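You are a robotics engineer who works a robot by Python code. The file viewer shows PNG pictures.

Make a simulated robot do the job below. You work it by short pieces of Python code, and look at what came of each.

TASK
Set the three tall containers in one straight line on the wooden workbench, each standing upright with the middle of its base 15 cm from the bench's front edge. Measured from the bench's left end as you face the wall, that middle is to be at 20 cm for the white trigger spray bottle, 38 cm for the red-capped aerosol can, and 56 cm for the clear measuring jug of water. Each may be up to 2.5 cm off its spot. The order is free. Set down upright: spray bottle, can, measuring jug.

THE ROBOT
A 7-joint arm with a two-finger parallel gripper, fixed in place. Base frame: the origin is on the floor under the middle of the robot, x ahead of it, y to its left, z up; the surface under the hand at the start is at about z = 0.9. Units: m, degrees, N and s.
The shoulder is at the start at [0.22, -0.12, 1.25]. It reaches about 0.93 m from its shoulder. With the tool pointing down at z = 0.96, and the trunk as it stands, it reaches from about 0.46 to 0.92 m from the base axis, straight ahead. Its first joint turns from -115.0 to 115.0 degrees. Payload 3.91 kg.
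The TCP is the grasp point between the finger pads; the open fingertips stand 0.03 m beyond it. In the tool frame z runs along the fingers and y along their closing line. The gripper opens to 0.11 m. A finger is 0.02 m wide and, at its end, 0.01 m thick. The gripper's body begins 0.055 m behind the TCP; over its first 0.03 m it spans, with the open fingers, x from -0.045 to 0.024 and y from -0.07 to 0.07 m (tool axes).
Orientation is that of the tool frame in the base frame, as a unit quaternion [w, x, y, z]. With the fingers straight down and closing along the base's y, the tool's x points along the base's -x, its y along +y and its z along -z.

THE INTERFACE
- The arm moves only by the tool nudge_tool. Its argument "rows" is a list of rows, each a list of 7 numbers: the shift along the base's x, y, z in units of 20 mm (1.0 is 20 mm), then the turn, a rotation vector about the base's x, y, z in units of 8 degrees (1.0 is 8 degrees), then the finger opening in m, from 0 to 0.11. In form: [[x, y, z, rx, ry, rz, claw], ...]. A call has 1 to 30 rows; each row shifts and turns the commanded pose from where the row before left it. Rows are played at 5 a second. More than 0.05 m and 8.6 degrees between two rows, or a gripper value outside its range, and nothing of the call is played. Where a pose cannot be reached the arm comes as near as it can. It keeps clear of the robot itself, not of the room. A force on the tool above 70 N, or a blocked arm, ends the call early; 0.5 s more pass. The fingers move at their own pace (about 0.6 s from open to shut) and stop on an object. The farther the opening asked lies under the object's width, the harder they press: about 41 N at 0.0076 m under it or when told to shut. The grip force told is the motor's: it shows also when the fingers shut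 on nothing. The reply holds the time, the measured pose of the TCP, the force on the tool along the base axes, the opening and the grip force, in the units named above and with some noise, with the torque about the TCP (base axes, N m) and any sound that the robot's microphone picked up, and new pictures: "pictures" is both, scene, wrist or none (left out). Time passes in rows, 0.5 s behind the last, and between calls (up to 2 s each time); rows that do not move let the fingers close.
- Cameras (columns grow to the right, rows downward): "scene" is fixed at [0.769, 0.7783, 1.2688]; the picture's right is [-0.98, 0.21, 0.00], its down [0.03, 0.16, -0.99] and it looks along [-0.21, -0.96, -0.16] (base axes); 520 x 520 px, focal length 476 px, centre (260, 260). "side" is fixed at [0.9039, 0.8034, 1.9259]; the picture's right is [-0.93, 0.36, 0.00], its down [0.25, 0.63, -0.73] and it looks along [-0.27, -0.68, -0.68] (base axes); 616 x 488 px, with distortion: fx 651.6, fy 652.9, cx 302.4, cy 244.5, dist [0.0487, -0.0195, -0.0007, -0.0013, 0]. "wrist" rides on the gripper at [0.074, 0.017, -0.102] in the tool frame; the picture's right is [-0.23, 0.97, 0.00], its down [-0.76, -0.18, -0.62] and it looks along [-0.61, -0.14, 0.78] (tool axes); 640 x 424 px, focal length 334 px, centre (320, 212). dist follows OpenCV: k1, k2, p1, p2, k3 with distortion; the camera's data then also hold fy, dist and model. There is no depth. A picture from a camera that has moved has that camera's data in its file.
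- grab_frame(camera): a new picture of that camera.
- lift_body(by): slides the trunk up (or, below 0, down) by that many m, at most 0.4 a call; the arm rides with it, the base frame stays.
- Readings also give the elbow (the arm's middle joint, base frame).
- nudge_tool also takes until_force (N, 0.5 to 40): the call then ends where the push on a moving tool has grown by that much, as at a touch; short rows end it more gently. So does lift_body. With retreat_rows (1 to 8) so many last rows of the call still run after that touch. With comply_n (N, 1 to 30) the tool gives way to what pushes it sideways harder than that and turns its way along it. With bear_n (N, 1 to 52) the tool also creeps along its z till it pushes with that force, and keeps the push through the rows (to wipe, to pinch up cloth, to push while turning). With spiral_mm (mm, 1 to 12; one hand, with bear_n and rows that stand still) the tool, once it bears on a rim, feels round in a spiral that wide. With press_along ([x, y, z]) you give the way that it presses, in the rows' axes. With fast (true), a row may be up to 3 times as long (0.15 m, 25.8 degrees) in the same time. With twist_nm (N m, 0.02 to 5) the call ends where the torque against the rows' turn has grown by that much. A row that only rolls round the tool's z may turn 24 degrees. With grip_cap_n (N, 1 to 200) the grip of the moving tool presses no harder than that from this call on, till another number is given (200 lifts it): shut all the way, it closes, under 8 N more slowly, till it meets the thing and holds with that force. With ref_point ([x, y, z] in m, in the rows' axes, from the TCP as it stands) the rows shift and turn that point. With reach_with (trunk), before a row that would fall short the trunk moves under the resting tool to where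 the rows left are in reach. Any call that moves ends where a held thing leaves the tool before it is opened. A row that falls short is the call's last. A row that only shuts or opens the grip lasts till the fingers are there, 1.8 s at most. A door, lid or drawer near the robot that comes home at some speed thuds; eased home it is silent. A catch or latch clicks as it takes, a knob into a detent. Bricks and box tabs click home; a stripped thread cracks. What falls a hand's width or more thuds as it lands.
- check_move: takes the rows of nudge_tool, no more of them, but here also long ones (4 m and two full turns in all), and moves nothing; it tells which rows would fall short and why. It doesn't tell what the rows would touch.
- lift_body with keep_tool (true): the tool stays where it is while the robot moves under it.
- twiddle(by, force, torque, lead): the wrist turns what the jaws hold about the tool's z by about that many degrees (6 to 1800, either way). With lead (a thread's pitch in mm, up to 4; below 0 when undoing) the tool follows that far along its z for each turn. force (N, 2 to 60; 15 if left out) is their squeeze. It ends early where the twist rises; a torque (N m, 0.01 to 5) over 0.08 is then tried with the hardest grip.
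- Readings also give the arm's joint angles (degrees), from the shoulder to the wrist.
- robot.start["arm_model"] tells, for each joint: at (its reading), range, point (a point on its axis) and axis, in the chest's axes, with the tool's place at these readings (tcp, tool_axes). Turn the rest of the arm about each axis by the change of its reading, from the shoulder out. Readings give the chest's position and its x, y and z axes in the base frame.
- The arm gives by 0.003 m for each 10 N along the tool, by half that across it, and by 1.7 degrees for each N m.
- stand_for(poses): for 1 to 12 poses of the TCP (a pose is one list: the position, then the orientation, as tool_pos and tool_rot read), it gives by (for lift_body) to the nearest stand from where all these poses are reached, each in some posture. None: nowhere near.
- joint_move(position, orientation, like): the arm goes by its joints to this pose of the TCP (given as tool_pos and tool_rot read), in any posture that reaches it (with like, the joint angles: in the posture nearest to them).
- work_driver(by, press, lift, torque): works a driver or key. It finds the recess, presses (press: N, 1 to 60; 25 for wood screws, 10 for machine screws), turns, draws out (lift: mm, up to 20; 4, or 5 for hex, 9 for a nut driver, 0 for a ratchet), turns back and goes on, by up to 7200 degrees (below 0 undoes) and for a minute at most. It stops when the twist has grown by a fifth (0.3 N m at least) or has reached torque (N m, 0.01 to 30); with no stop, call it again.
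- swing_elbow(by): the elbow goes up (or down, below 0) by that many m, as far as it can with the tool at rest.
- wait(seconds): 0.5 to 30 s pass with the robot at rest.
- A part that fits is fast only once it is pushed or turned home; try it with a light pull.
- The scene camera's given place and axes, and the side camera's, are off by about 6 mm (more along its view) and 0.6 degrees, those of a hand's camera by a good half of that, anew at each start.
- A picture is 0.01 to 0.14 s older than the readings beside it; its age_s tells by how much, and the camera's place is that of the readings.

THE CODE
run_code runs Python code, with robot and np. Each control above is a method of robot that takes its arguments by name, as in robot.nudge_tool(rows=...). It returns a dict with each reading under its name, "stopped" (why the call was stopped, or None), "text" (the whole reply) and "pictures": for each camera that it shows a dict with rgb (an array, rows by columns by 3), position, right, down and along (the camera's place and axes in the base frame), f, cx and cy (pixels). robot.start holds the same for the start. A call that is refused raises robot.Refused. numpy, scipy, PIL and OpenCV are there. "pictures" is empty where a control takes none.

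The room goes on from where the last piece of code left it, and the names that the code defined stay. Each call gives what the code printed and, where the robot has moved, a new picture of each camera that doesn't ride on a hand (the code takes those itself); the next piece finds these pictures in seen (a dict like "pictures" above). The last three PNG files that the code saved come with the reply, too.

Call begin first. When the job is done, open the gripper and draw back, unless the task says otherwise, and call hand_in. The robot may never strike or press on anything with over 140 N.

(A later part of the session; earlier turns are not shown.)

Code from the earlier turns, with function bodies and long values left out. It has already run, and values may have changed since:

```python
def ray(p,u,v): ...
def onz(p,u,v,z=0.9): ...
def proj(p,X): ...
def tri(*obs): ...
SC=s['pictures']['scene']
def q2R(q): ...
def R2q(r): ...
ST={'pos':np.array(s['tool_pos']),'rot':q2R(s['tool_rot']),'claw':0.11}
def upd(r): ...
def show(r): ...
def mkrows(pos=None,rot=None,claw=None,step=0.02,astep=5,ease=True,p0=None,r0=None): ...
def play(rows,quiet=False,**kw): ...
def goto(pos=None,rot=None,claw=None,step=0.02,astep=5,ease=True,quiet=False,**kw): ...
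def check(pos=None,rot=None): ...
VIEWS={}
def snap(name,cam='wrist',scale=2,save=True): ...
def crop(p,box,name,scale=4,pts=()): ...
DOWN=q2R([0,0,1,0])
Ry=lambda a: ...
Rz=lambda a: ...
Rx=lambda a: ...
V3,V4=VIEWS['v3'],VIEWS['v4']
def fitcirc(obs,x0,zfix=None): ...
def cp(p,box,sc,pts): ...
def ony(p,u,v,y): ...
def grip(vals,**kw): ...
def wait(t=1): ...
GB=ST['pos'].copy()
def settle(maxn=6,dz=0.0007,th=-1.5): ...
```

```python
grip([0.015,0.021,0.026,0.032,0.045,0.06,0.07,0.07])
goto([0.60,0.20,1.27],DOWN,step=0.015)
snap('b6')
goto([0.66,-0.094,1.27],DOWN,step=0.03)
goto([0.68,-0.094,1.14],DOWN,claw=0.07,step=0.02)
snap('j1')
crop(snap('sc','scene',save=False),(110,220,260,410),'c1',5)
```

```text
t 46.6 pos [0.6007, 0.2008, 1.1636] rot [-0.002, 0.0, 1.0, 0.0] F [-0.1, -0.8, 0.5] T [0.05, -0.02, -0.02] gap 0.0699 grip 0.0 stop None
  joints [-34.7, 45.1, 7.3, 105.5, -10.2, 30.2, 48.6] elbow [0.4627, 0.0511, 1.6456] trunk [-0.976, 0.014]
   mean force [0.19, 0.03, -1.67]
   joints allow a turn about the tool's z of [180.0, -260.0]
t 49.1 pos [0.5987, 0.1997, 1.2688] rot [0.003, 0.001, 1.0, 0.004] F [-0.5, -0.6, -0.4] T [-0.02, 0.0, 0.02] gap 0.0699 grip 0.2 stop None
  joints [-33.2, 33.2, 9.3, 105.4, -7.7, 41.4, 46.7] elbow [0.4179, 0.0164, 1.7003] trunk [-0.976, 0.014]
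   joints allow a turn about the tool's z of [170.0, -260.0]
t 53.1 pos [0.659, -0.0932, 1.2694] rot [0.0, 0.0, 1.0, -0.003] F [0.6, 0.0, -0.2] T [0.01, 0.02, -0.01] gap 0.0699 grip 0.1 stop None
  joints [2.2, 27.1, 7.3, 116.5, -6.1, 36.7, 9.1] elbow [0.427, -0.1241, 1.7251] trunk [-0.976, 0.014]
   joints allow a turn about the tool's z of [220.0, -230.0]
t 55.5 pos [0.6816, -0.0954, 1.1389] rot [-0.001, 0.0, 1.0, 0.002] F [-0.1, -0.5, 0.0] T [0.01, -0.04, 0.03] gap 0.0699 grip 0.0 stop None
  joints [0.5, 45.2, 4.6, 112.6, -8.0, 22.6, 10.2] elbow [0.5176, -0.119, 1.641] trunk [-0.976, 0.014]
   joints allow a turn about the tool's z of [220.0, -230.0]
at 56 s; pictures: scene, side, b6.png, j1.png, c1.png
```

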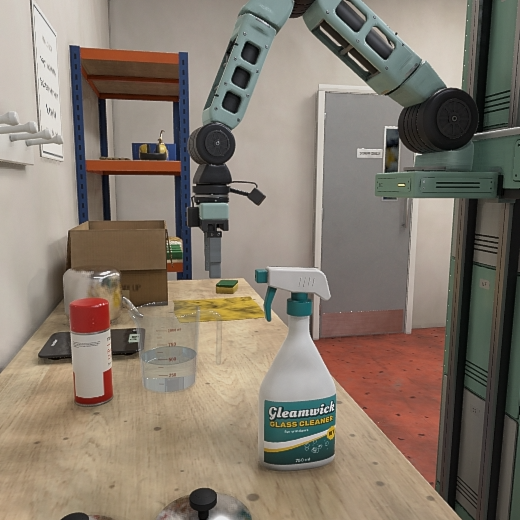

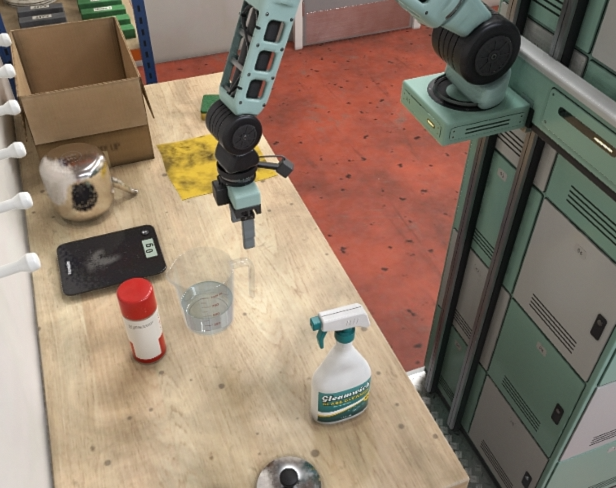

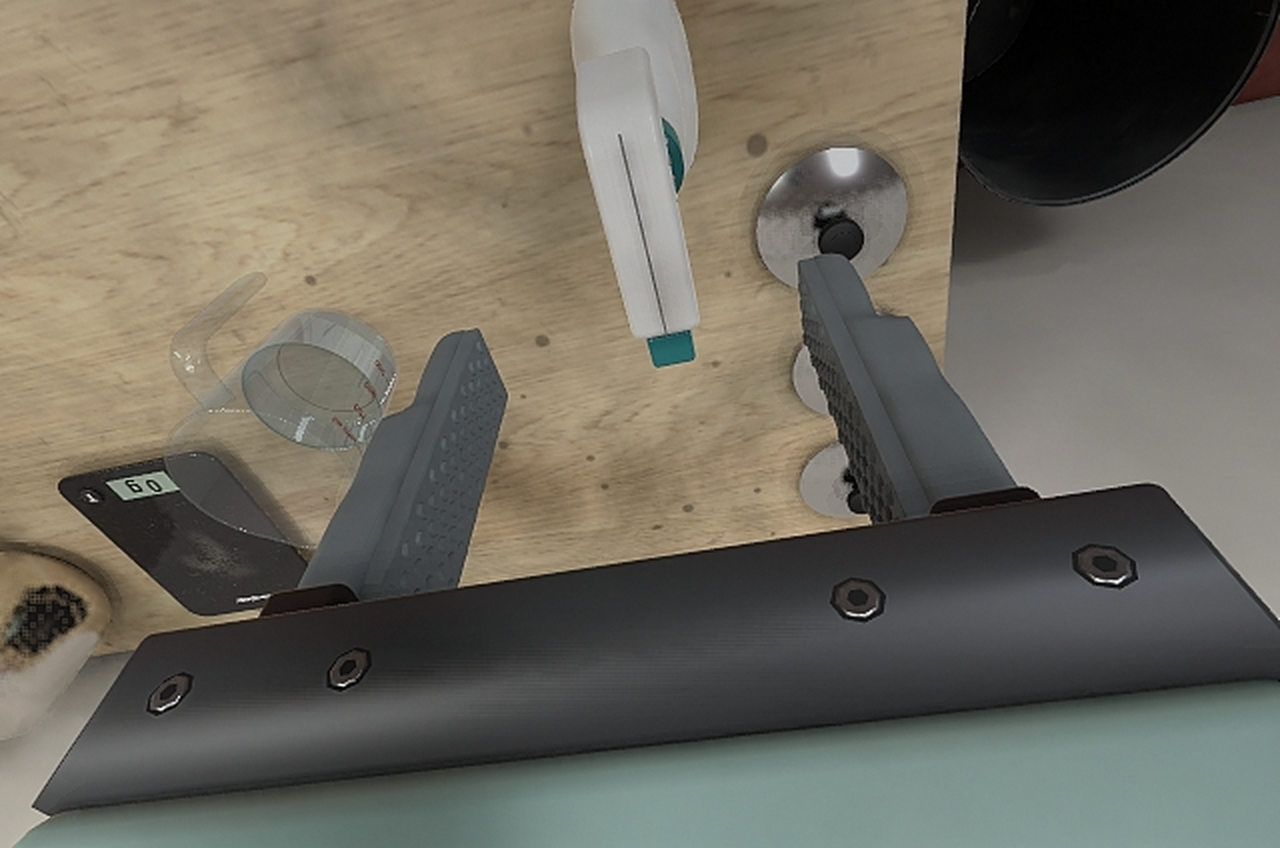

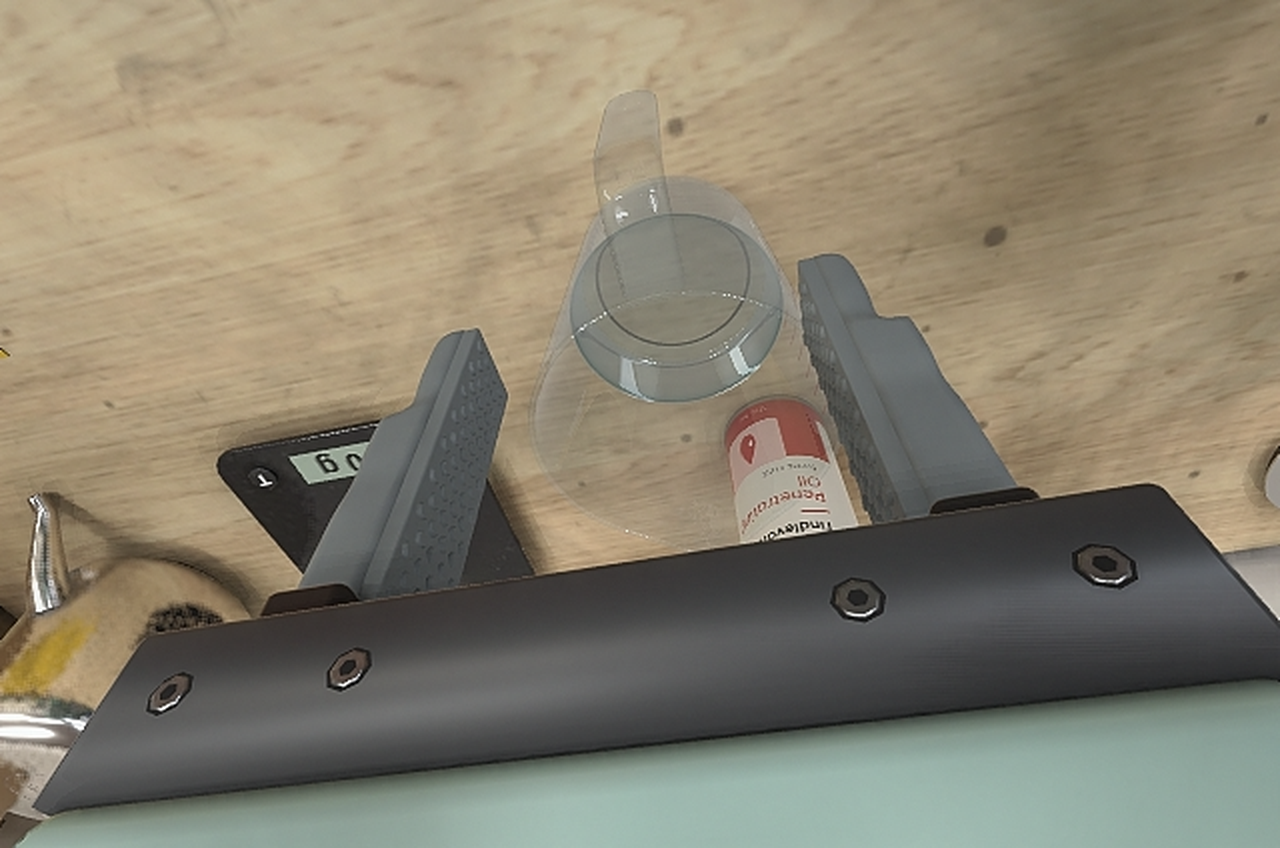

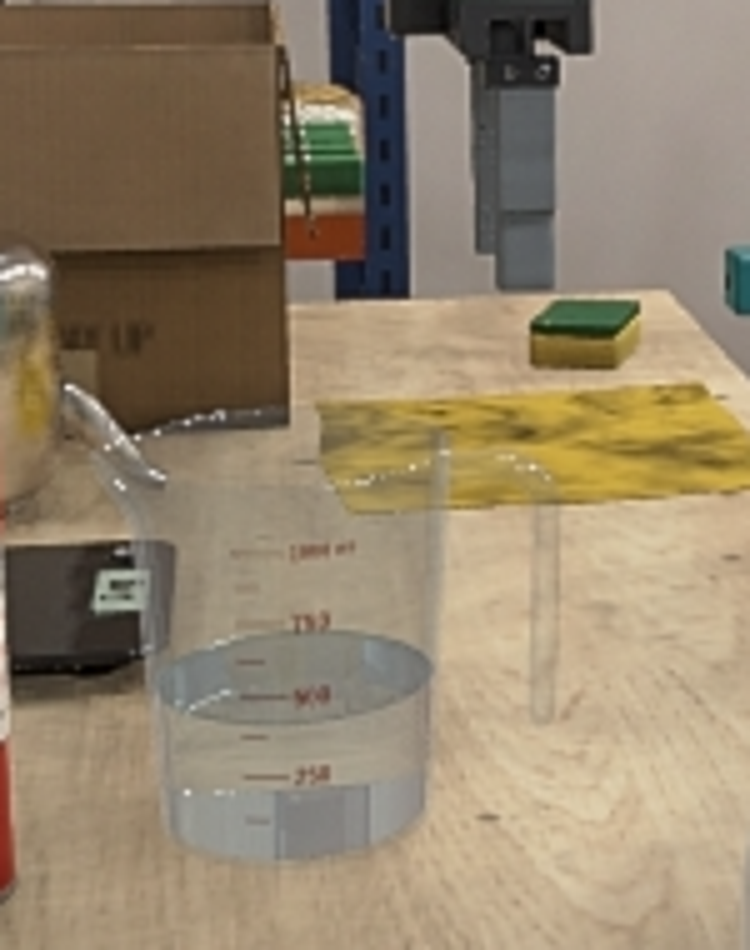

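```python
J1=VIEWS['j1'];B2=VIEWS['b2'];B4=VIEWS['b4'];B5=VIEWS['b5'];B6=VIEWS['b6']
print('handle tip',tri((B2,187/2,45/2),(B4,222/2,30/2),(B5,190/2,353/2),(B6,263/2,274/2),(V3,410/2,217/2),(J1,635/2,92/2)))
off=np.array([0.7436-0.7333,0,0.011])
for n,(u,v) in dict(tip=(541,722),barL=(531,600),barR=(557,600),barLt=(533,510),barRt=(559,510),top=(480,455),toplow=(480,480),rim=(442,432),wall=(432,690)).items():
    print(n,ony(SC,110+u/5,220+v/5,-0.0945)+off)
for (u,v,z) in [(595,160,1.02),(662,150,1.02),(600,205,1.03),(667,195,1.03),(622,300,1.035),(682,290,1.035)]: print(onz(J1,u/2,v/2,z))
print(robot.check_move(rows=mkrows([0.677,-0.0945,1.005],DOWN,0.05,0.04,8,False)+mkrows([0.511,-0.16,1.03],DOWN,0.05,0.02,8,False,p0=[0.677,-0.0945,1.005],r0=DOWN)+[[0,0,-1.4,0,0,0,0.05]])['text'])
```

```text
handle tip (array([ 0.6728, -0.0908,  0.928 ]), [0.0012, 0.0011, 0.0018, 0.0011, 0.0019, 0.0023])
tip [ 0.6723 -0.0945  0.9294]
barL [ 0.6755 -0.0945  0.9789]
barR [ 0.6655 -0.0945  0.9781]
barLt [ 0.6742 -0.0945  1.0146]
barRt [ 0.6642 -0.0945  1.0139]
top [ 0.6939 -0.0945  1.0374]
toplow [ 0.6941 -0.0945  1.0276]
rim [ 0.708  -0.0945  1.0471]
wall [ 0.714  -0.0945  0.9458]
[ 0.6685 -0.1046  1.02  ]
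[ 0.6704 -0.0832  1.02  ]
[ 0.6795 -0.1055  1.03  ]
[ 0.6812 -0.0842  1.03  ]
[ 0.7111 -0.1061  1.035 ]
[ 0.7121 -0.0855  1.035 ]
every row is in reach
at 56 s; pictures: scene, side
```

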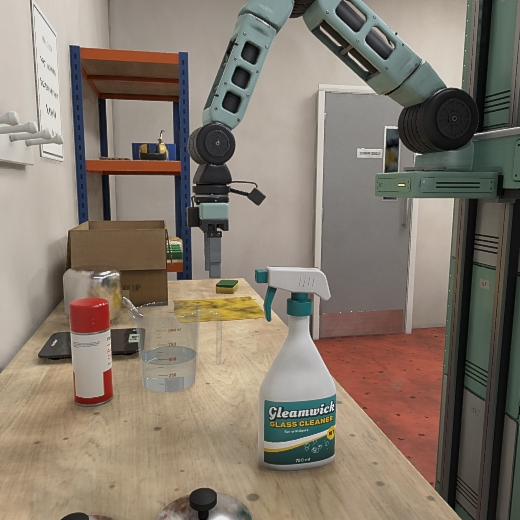

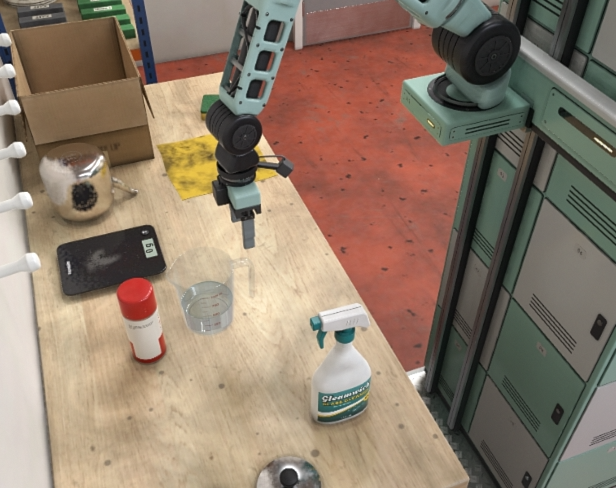

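```python
r=robot.lift_body(by=-0.22,keep_tool=True);upd(r);show(r)
print(robot.check_move(rows=mkrows([0.674,-0.0945,1.005],DOWN,0.05,0.04,8,False)+mkrows([0.508,-0.16,1.03],DOWN,0.05,0.02,8,False,p0=[0.674,-0.0945,1.005],r0=DOWN)+[[0,0,-1.4,0,0,0,0.05]])['text'])
goto([0.674,-0.0945,1.085],DOWN,claw=0.055,step=0.015)
snap('j2')
```

```text
t 59.3 pos [0.6807, -0.0937, 1.1393] rot [0.0, 0.0, 1.0, 0.002] F [0.3, -0.1, -0.5] T [0.0, 0.01, 0.02] gap 0.0699 grip 0.2 stop None
  joints [5.2, 21.1, 10.4, 107.2, -4.5, 52.0, 7.2] elbow [0.3897, -0.1292, 1.5252] trunk [-0.756, 0.234]
every row is in reach
t 61.1 pos [0.6739, -0.0955, 1.0856] rot [-0.003, -0.001, 1.0, -0.002] F [-0.3, -1.6, 0.4] T [0.0, 0.01, -0.01] gap 0.055 grip 0.1 stop None
  joints [4.2, 25.2, 9.3, 111.8, -6.0, 43.7, 8.6] elbow [0.4143, -0.1309, 1.5098] trunk [-0.756, 0.234]
   joints allow a turn about the tool's z of [220.0, -230.0]
at 62 s; pictures: scene, side, j2.png
```

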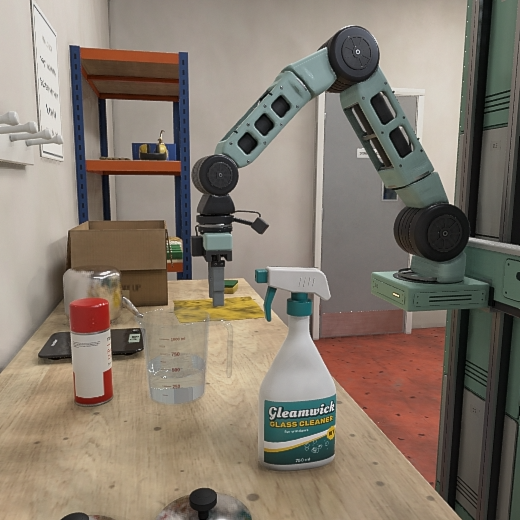

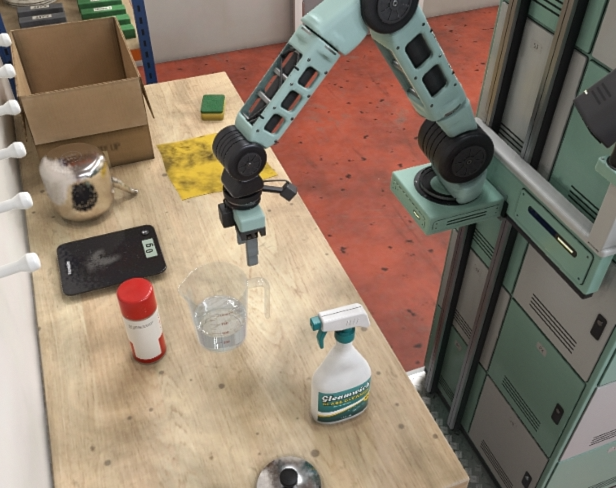

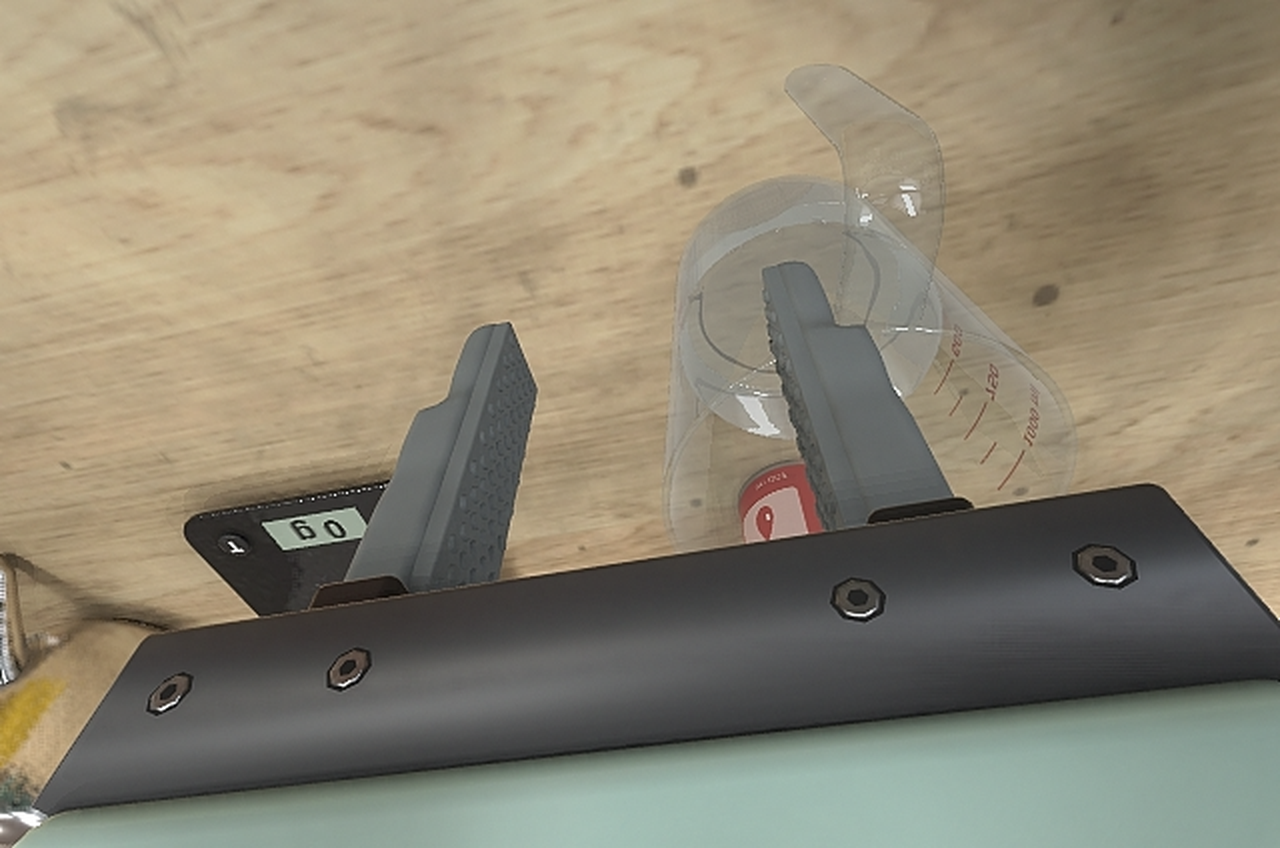

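```python
goto([0.674,-0.0945,1.15],DOWN,step=0.015)
wait(3)
snap('j3')
crop(snap('sc','scene',save=False),(110,230,260,420),'c1',5)
crop(snap('si','side',save=False),(110,210,310,390),'c3',5)
```

```text
t 65.4 pos [0.6744, -0.0938, 1.1485] rot [0.002, -0.001, 1.0, 0.003] F [-0.5, -0.1, -0.1] T [-0.01, -0.03, 0.01] gap 0.055 grip 0.1 stop None
  joints [5.1, 19.4, 10.1, 108.2, -4.1, 52.3, 6.9] elbow [0.3808, -0.1289, 1.5274] trunk [-0.756, 0.234]
   joints allow a turn about the tool's z of [220.0, -230.0]
t 68.4 pos [0.6745, -0.094, 1.1487] rot [0.002, -0.001, 1.0, 0.003] F [1.1, -0.3, 0.4] T [0.06, -0.01, 0.01] gap 0.055 grip 0.1 stop None
  joints [5.1, 19.4, 10.1, 108.2, -4.1, 52.4, 6.8] elbow [0.3808, -0.1289, 1.5274] trunk [-0.756, 0.234]
   mean force [-0.07, -0.06, 0.07]
at 68 s; pictures: scene, side, j3.png, c1.png, c3.png
```

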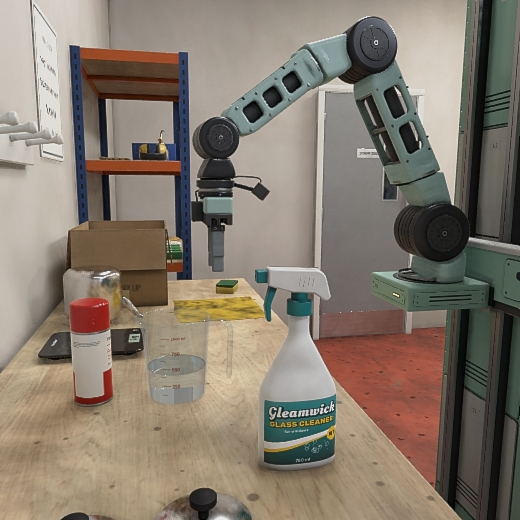

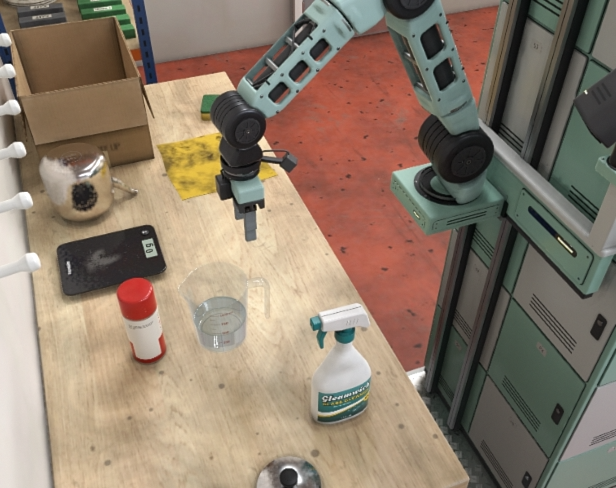

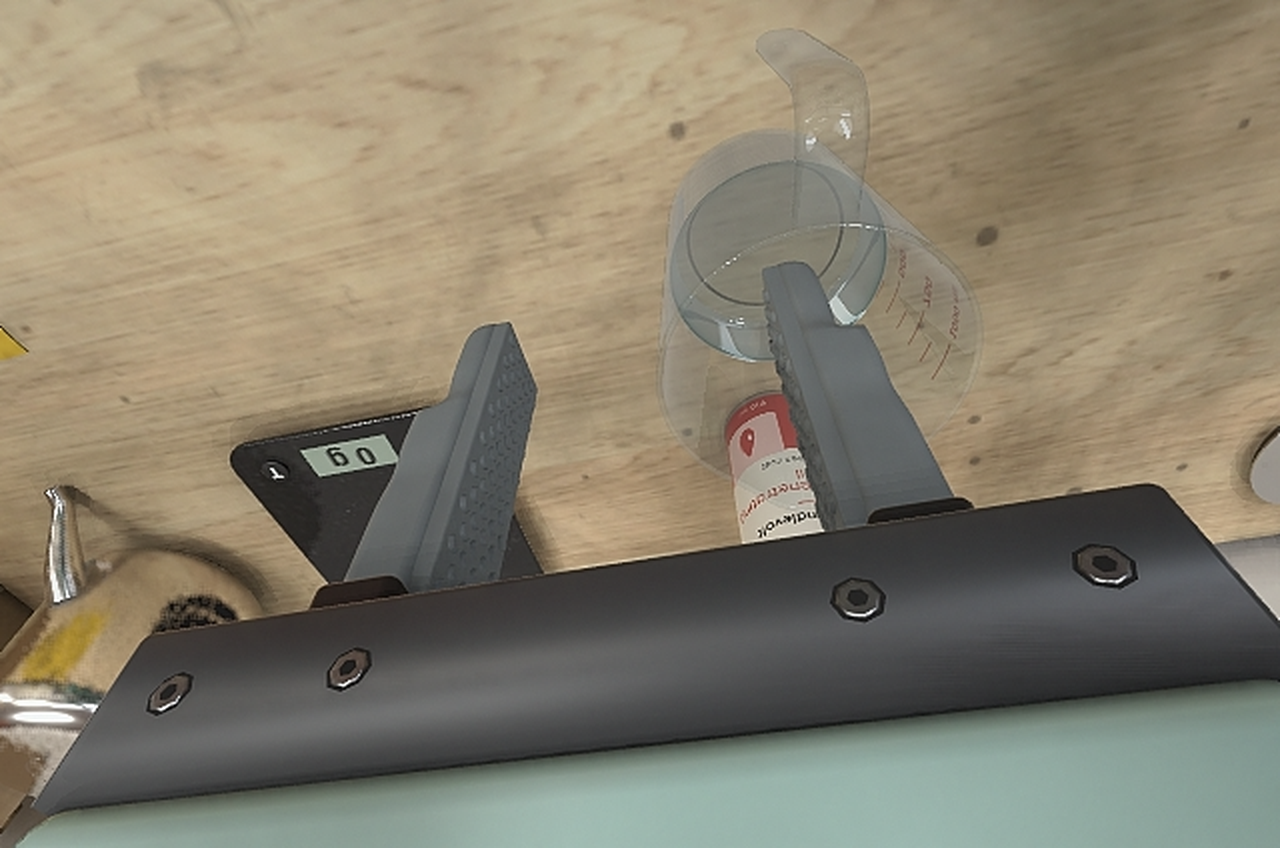

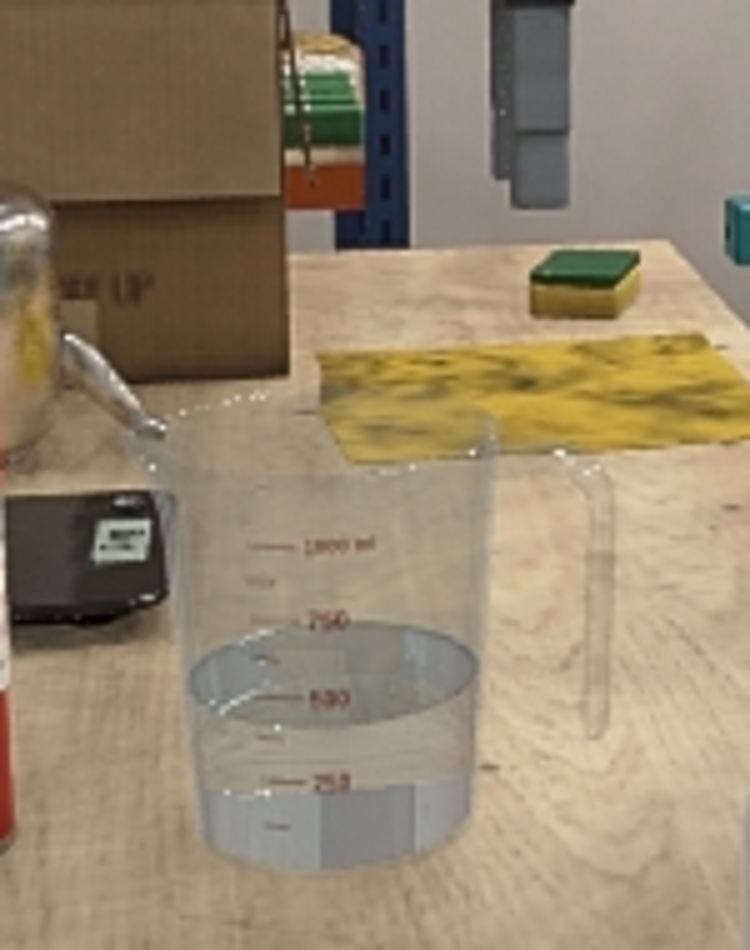

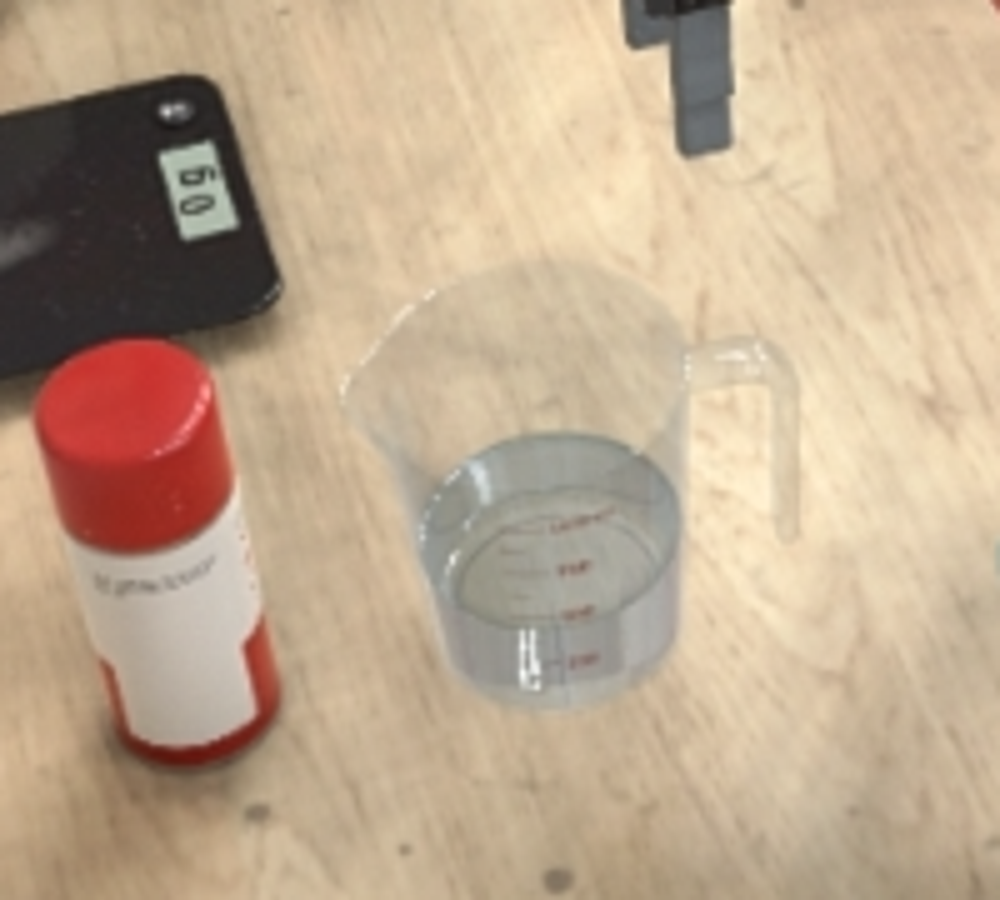

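```python
J3=VIEWS['j3']
print('tip',onz(J3,783/2,32/2,0.929))
goto([0.66,-0.035,1.15],DOWN,claw=0.11,step=0.015)
J4=snap('j4',save=False)
goto([0.73,-0.04,1.17],Ry(15)*DOWN,claw=0.11,step=0.015)
J5=snap('j5',save=False)
crop(J4,(220,0,460,290),'c1',4)
crop(J5,(200,0,460,290),'c3',4)
```

```text
tip [ 0.6587 -0.0291  0.929 ]
t 70.3 pos [0.6612, -0.0368, 1.1499] rot [0.0, 0.001, 1.0, -0.002] F [-0.1, 0.2, 0.4] T [0.02, -0.01, -0.03] gap 0.1097 grip 0.1 stop None
  joints [-1.5, 18.6, 11.5, 109.1, -5.0, 52.7, 15.7] elbow [0.3771, -0.1087, 1.5318] trunk [-0.756, 0.234]
   joints allow a turn about the tool's z of [170.0, -240.0]
t 72.2 pos [0.7294, -0.0388, 1.1705] rot [-0.129, 0.001, 0.992, 0.001] F [-0.3, -0.1, -0.3] T [-0.02, -0.01, -0.01] gap 0.1097 grip 0.1 stop None
  joints [-1.0, 34.2, 11.2, 81.1, -3.4, 79.8, 12.3] elbow [0.463, -0.1078, 1.4771] trunk [-0.756, 0.234]
   joints allow a turn about the tool's z of [210.0, -230.0]
at 72 s; pictures: scene, side, c1.png, c3.png
```

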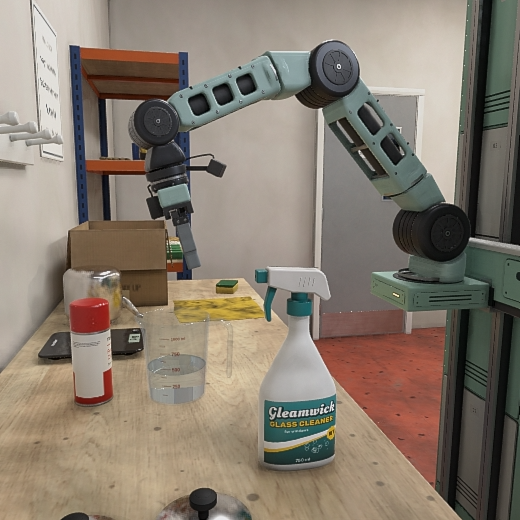

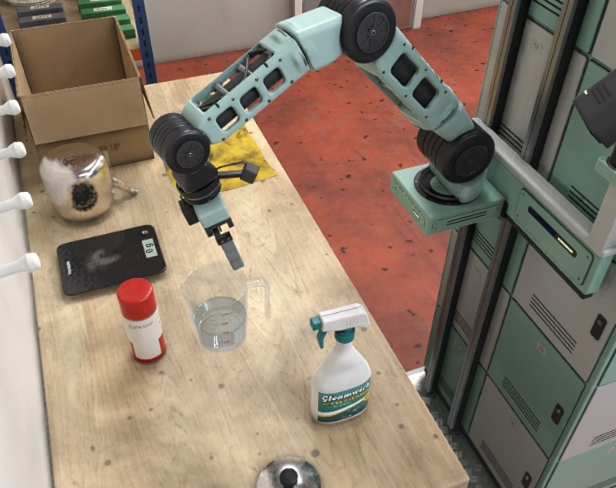

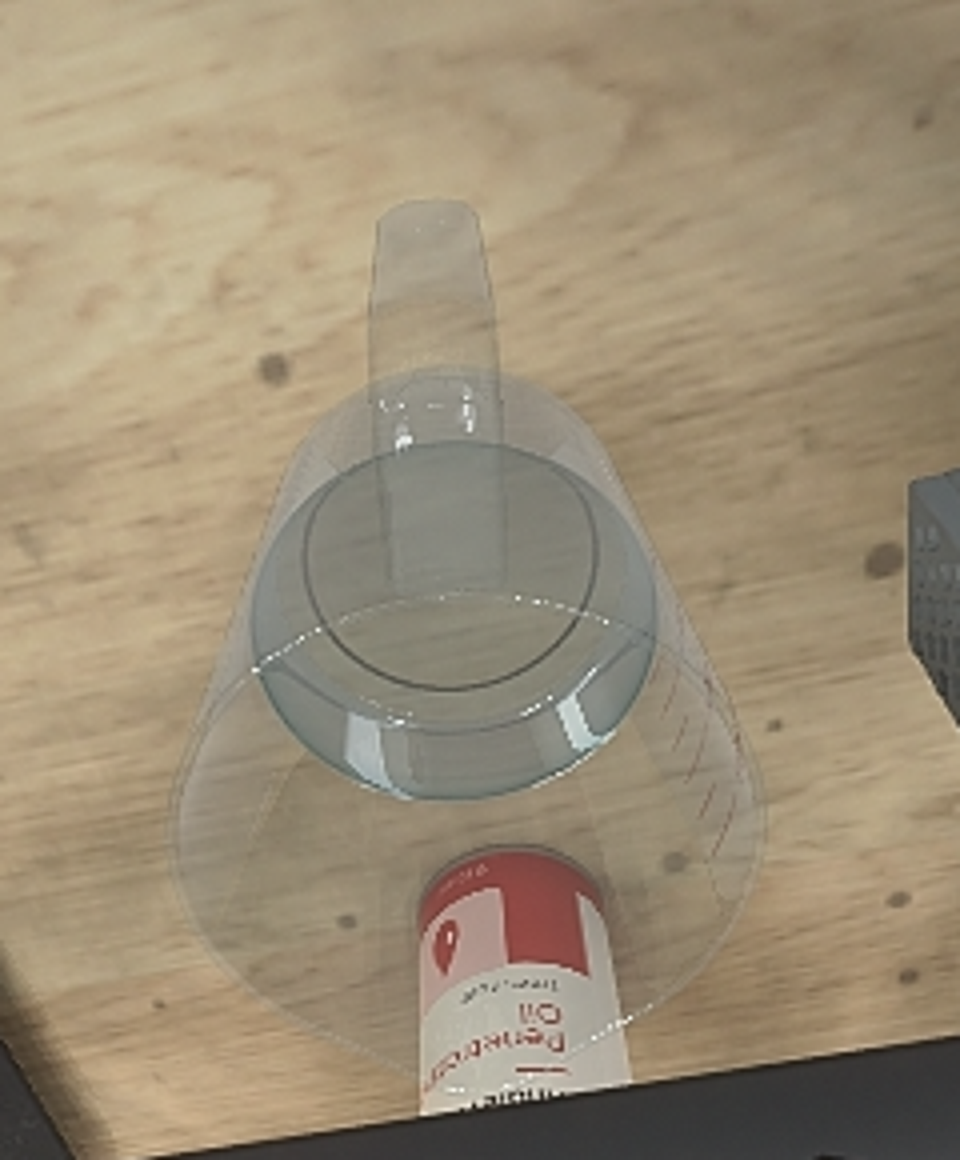

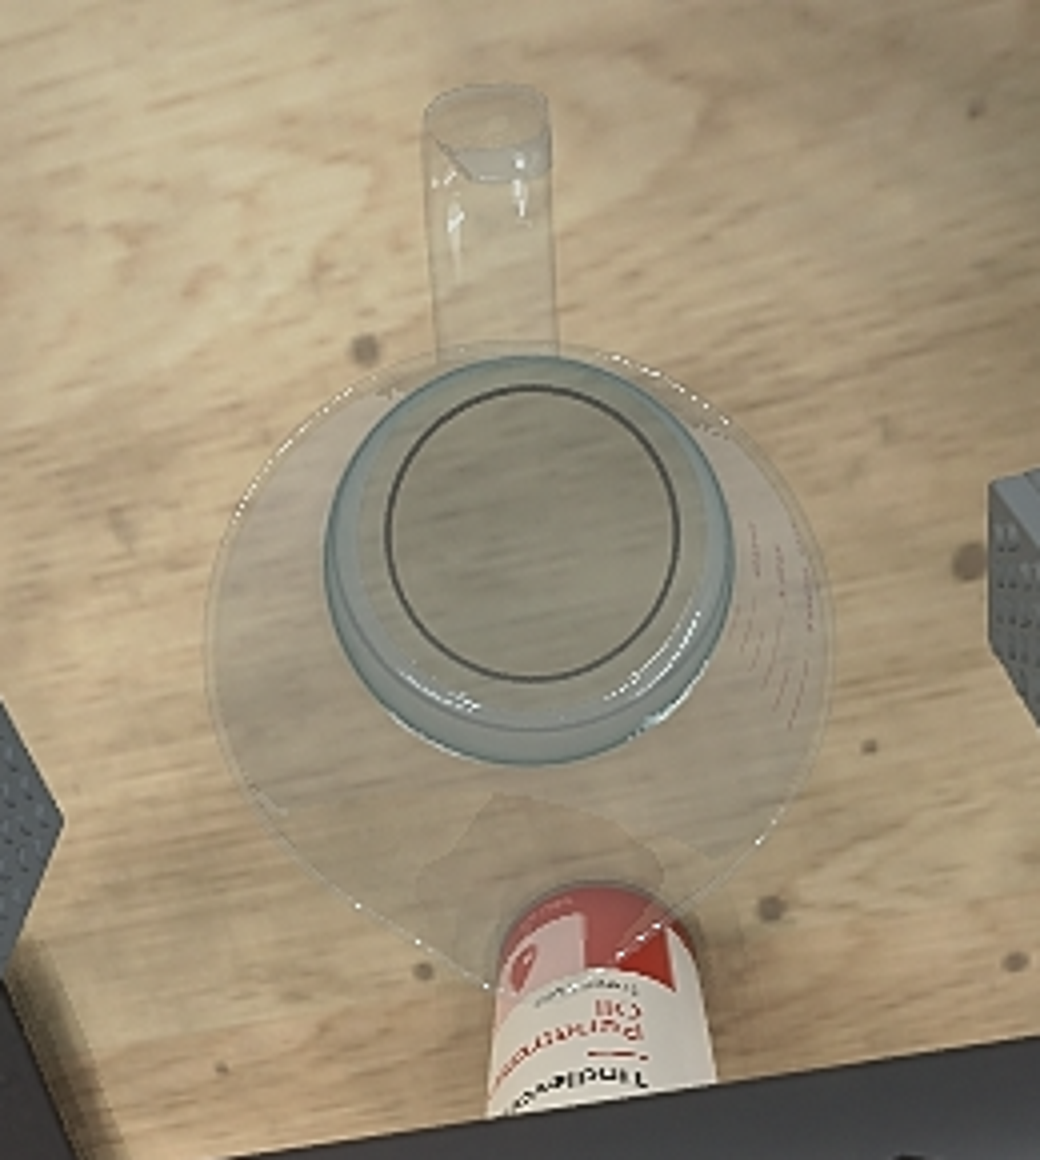

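```python
bj4=(220,0);bj5=(200,0)
rim=cp(J4,bj4,4,[(168,830),(255,668),(320,628),(450,591),(545,602),(640,632),(767,820)])+cp(J5,bj5,4,[(206,640),(238,510),(300,425),(490,341),(615,356),(722,420),(833,630),(760,842)])
rimf=fitcirc(rim,[0.75,-0.04,1.045,0.059]);print('rim',rimf)
base=cp(J4,bj4,4,[(305,560),(450,690),(598,555)])+cp(J5,bj5,4,[(387,535),(533,387),(678,535),(533,680)])
basef=fitcirc(base,[0.75,-0.04,.917,0.04]);print('base',basef)
wat=cp(J4,bj4,4,[(251,620),(455,441),(657,615),(455,799)])+cp(J5,bj5,4,[(324,560),(530,355),(735,560),(530,767)])
print('water',fitcirc(wat,[0.75,-0.04,.955,0.05]))
C=(rimf[0][:2]+basef[0][:2])/2
for p,b,prs in [(J5,bj5,[((423,130),(551,125),1.022),((428,220),(552,215),1.032),((438,350),(558,345),1.033)]),(J4,bj4,[((369,360),(499,355),1.018),((375,440),(503,437),1.03),((390,590),(505,585),1.033)])]:
    for a,c,z in prs:
        A=onz(p,b[0]+a[0]/4,b[1]+a[1]/4,z);B=onz(p,b[0]+c[0]/4,b[1]+c[1]/4,z);M=(A+B)/2
        d=C-M[:2];print(M,np.linalg.norm(A-B).round(4),'r',np.linalg.norm(d).round(4),'yaw',np.degrees(np.arctan2(d[1],d[0])).round(1))
```

```text
rim (array([ 0.7518, -0.0432,  1.0449,  0.0587]), np.float64(0.0006974425686382887))
base (array([ 0.751 , -0.0425,  0.9195,  0.0397]), np.float64(0.00017024517082191853))
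water (array([ 0.7522, -0.0431,  0.9561,  0.0509]), np.float64(0.00022070933315408714))
[ 0.6601 -0.0291  1.022 ] 0.0225 r 0.0923 yaw -8.6
[ 0.6745 -0.0313  1.032 ] 0.0215 r 0.0777 yaw -8.5
[ 0.6953 -0.0345  1.033 ] 0.0215 r 0.0567 yaw -8.5
[ 0.6627 -0.0297  1.018 ] 0.0225 r 0.0896 yaw -8.4
[ 0.6723 -0.0311  1.03  ] 0.0219 r 0.0799 yaw -8.4
[ 0.6986 -0.0353  1.033 ] 0.0209 r 0.0533 yaw -8.1
at 72 s; pictures: none, as the robot has not moved
```

```python
yawJ=-8.5;dJ=np.array([np.cos(np.radians(yawJ)),np.sin(np.radians(yawJ))])
G=C-0.0925*dJ;RJ=Rz(yawJ)*DOWN
goto([*G,1.14],RJ,claw=0.06,step=0.015)
goto([*G,1.085],RJ,step=0.012,until_force=4)
p=snap('j6',save=False)
def circ(c,z,r,n=36): return [[c[0]+r*np.cos(a),c[1]+r*np.sin(a),z] for a in np.linspace(0,2*np.pi,n,endpoint=False)]
crop(p,(160,0,480,300),'c1',4,circ(C,1.045,0.059)+circ(C,0.918,0.04)+[[*(C-0.095*dJ),z] for z in np.linspace(0.93,1.02,6)])
```

```text
t 74.3 pos [0.6596, -0.0285, 1.1411] rot [-0.002, 0.074, 0.997, -0.002] F [0.2, 0.8, -1.0] T [0.02, 0.02, -0.01] gap 0.0595 grip 0.1 stop None
  joints [-4.1, 19.5, 9.4, 109.7, -4.3, 51.4, 24.2] elbow [0.3826, -0.1023, 1.5299] trunk [-0.756, 0.234]
   joints allow a turn about the tool's z of [210.0, -250.0]
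t 77.3 pos [0.6592, -0.0284, 1.0835] rot [0.002, 0.074, 0.997, 0.002] F [0.4, -0.3, -0.9] T [-0.03, 0.01, 0.04] gap 0.0595 grip 0.0 stop None
  joints [-4.6, 24.3, 8.7, 113.6, -5.3, 42.1, 25.0] elbow [0.4082, -0.0996, 1.5147] trunk [-0.756, 0.234]
   joints allow a turn about the tool's z of [210.0, -250.0]
at 77 s; pictures: scene, side, c1.png
```

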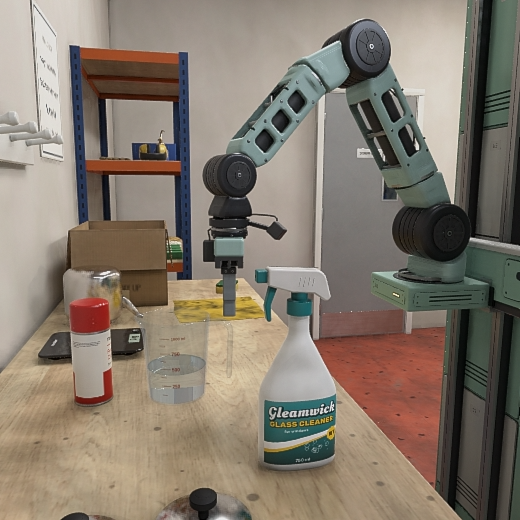

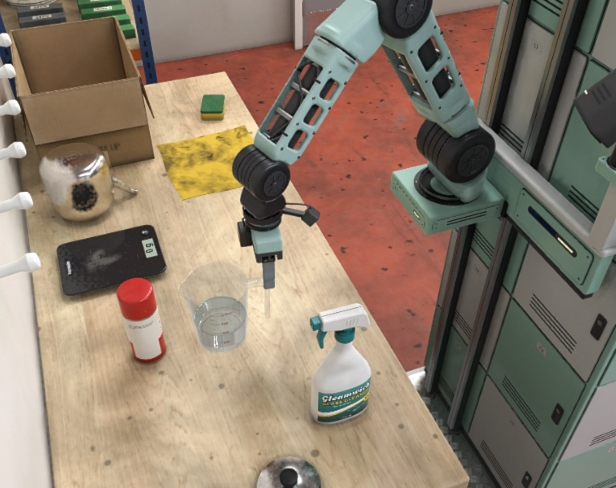

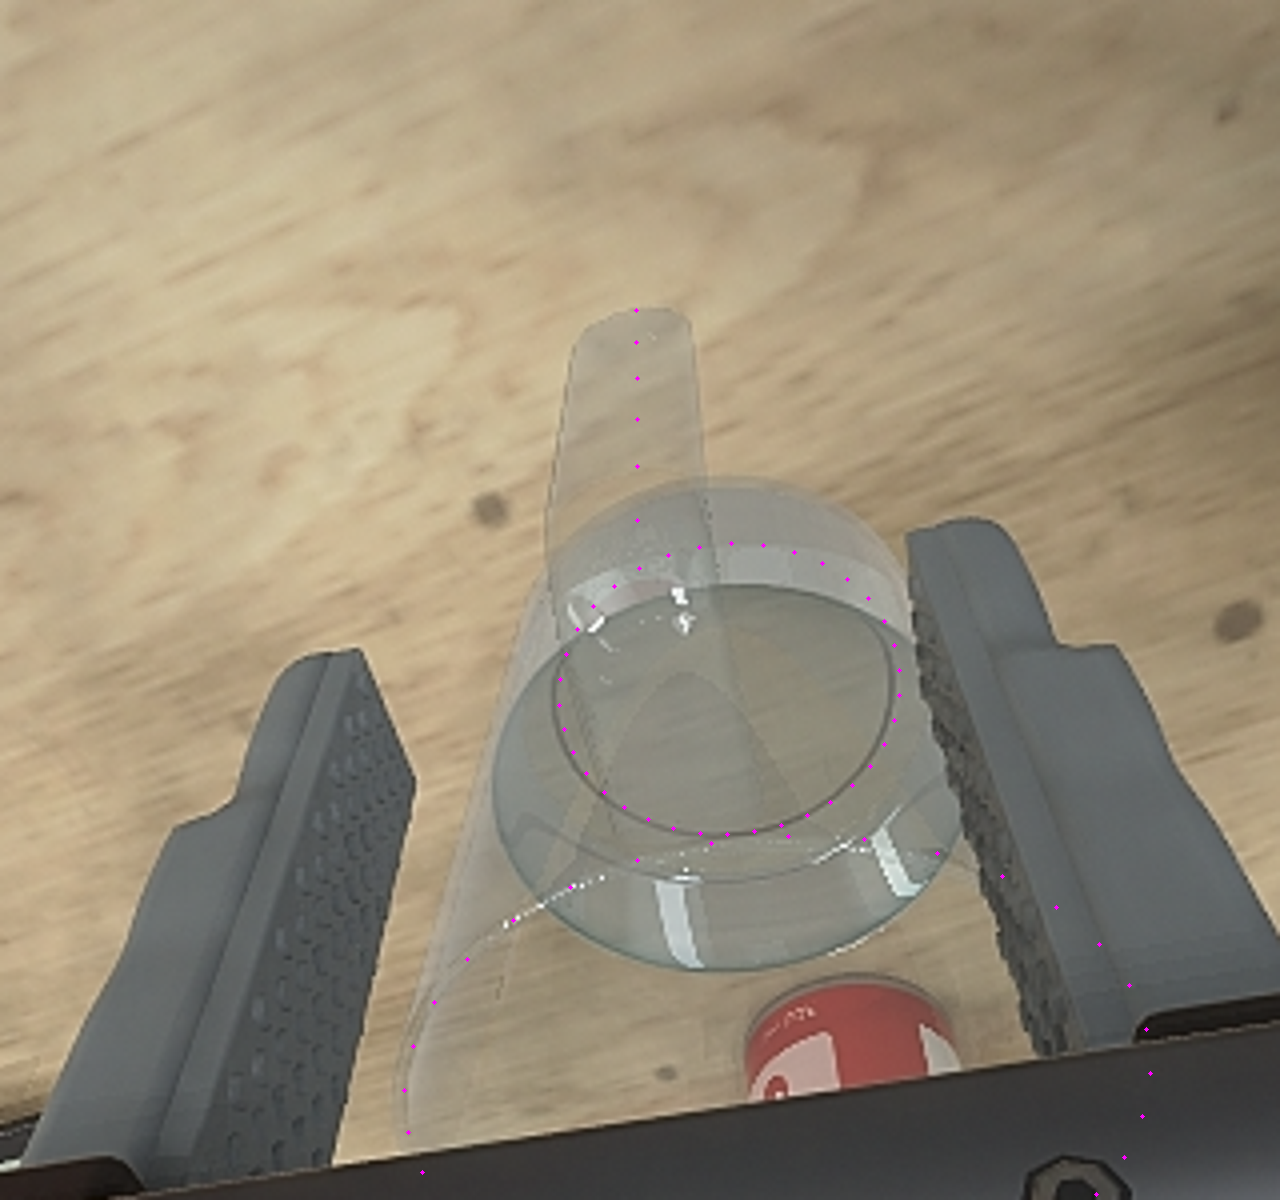

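```python
goto([G[0],G[1]-0.0005,1.005],RJ,step=0.008,until_force=3)
p=snap('j7')
crop(snap('sc','scene',save=False),(120,240,270,420),'c1',5)
```

```text
t 81.1 pos [0.6606, -0.0312, 1.0057] rot [0.001, 0.074, 0.997, -0.003] F [0.9, -0.3, 0.1] T [0.03, 0.01, 0.03] gap 0.0595 grip 0.0 stop None
  joints [-6.4, 33.3, 6.5, 115.6, -7.4, 31.5, 26.7] elbow [0.4576, -0.0885, 1.4816] trunk [-0.756, 0.234]
   joints allow a turn about the tool's z of [210.0, -250.0]
at 81 s; pictures: scene, side, j7.png, c1.png
```

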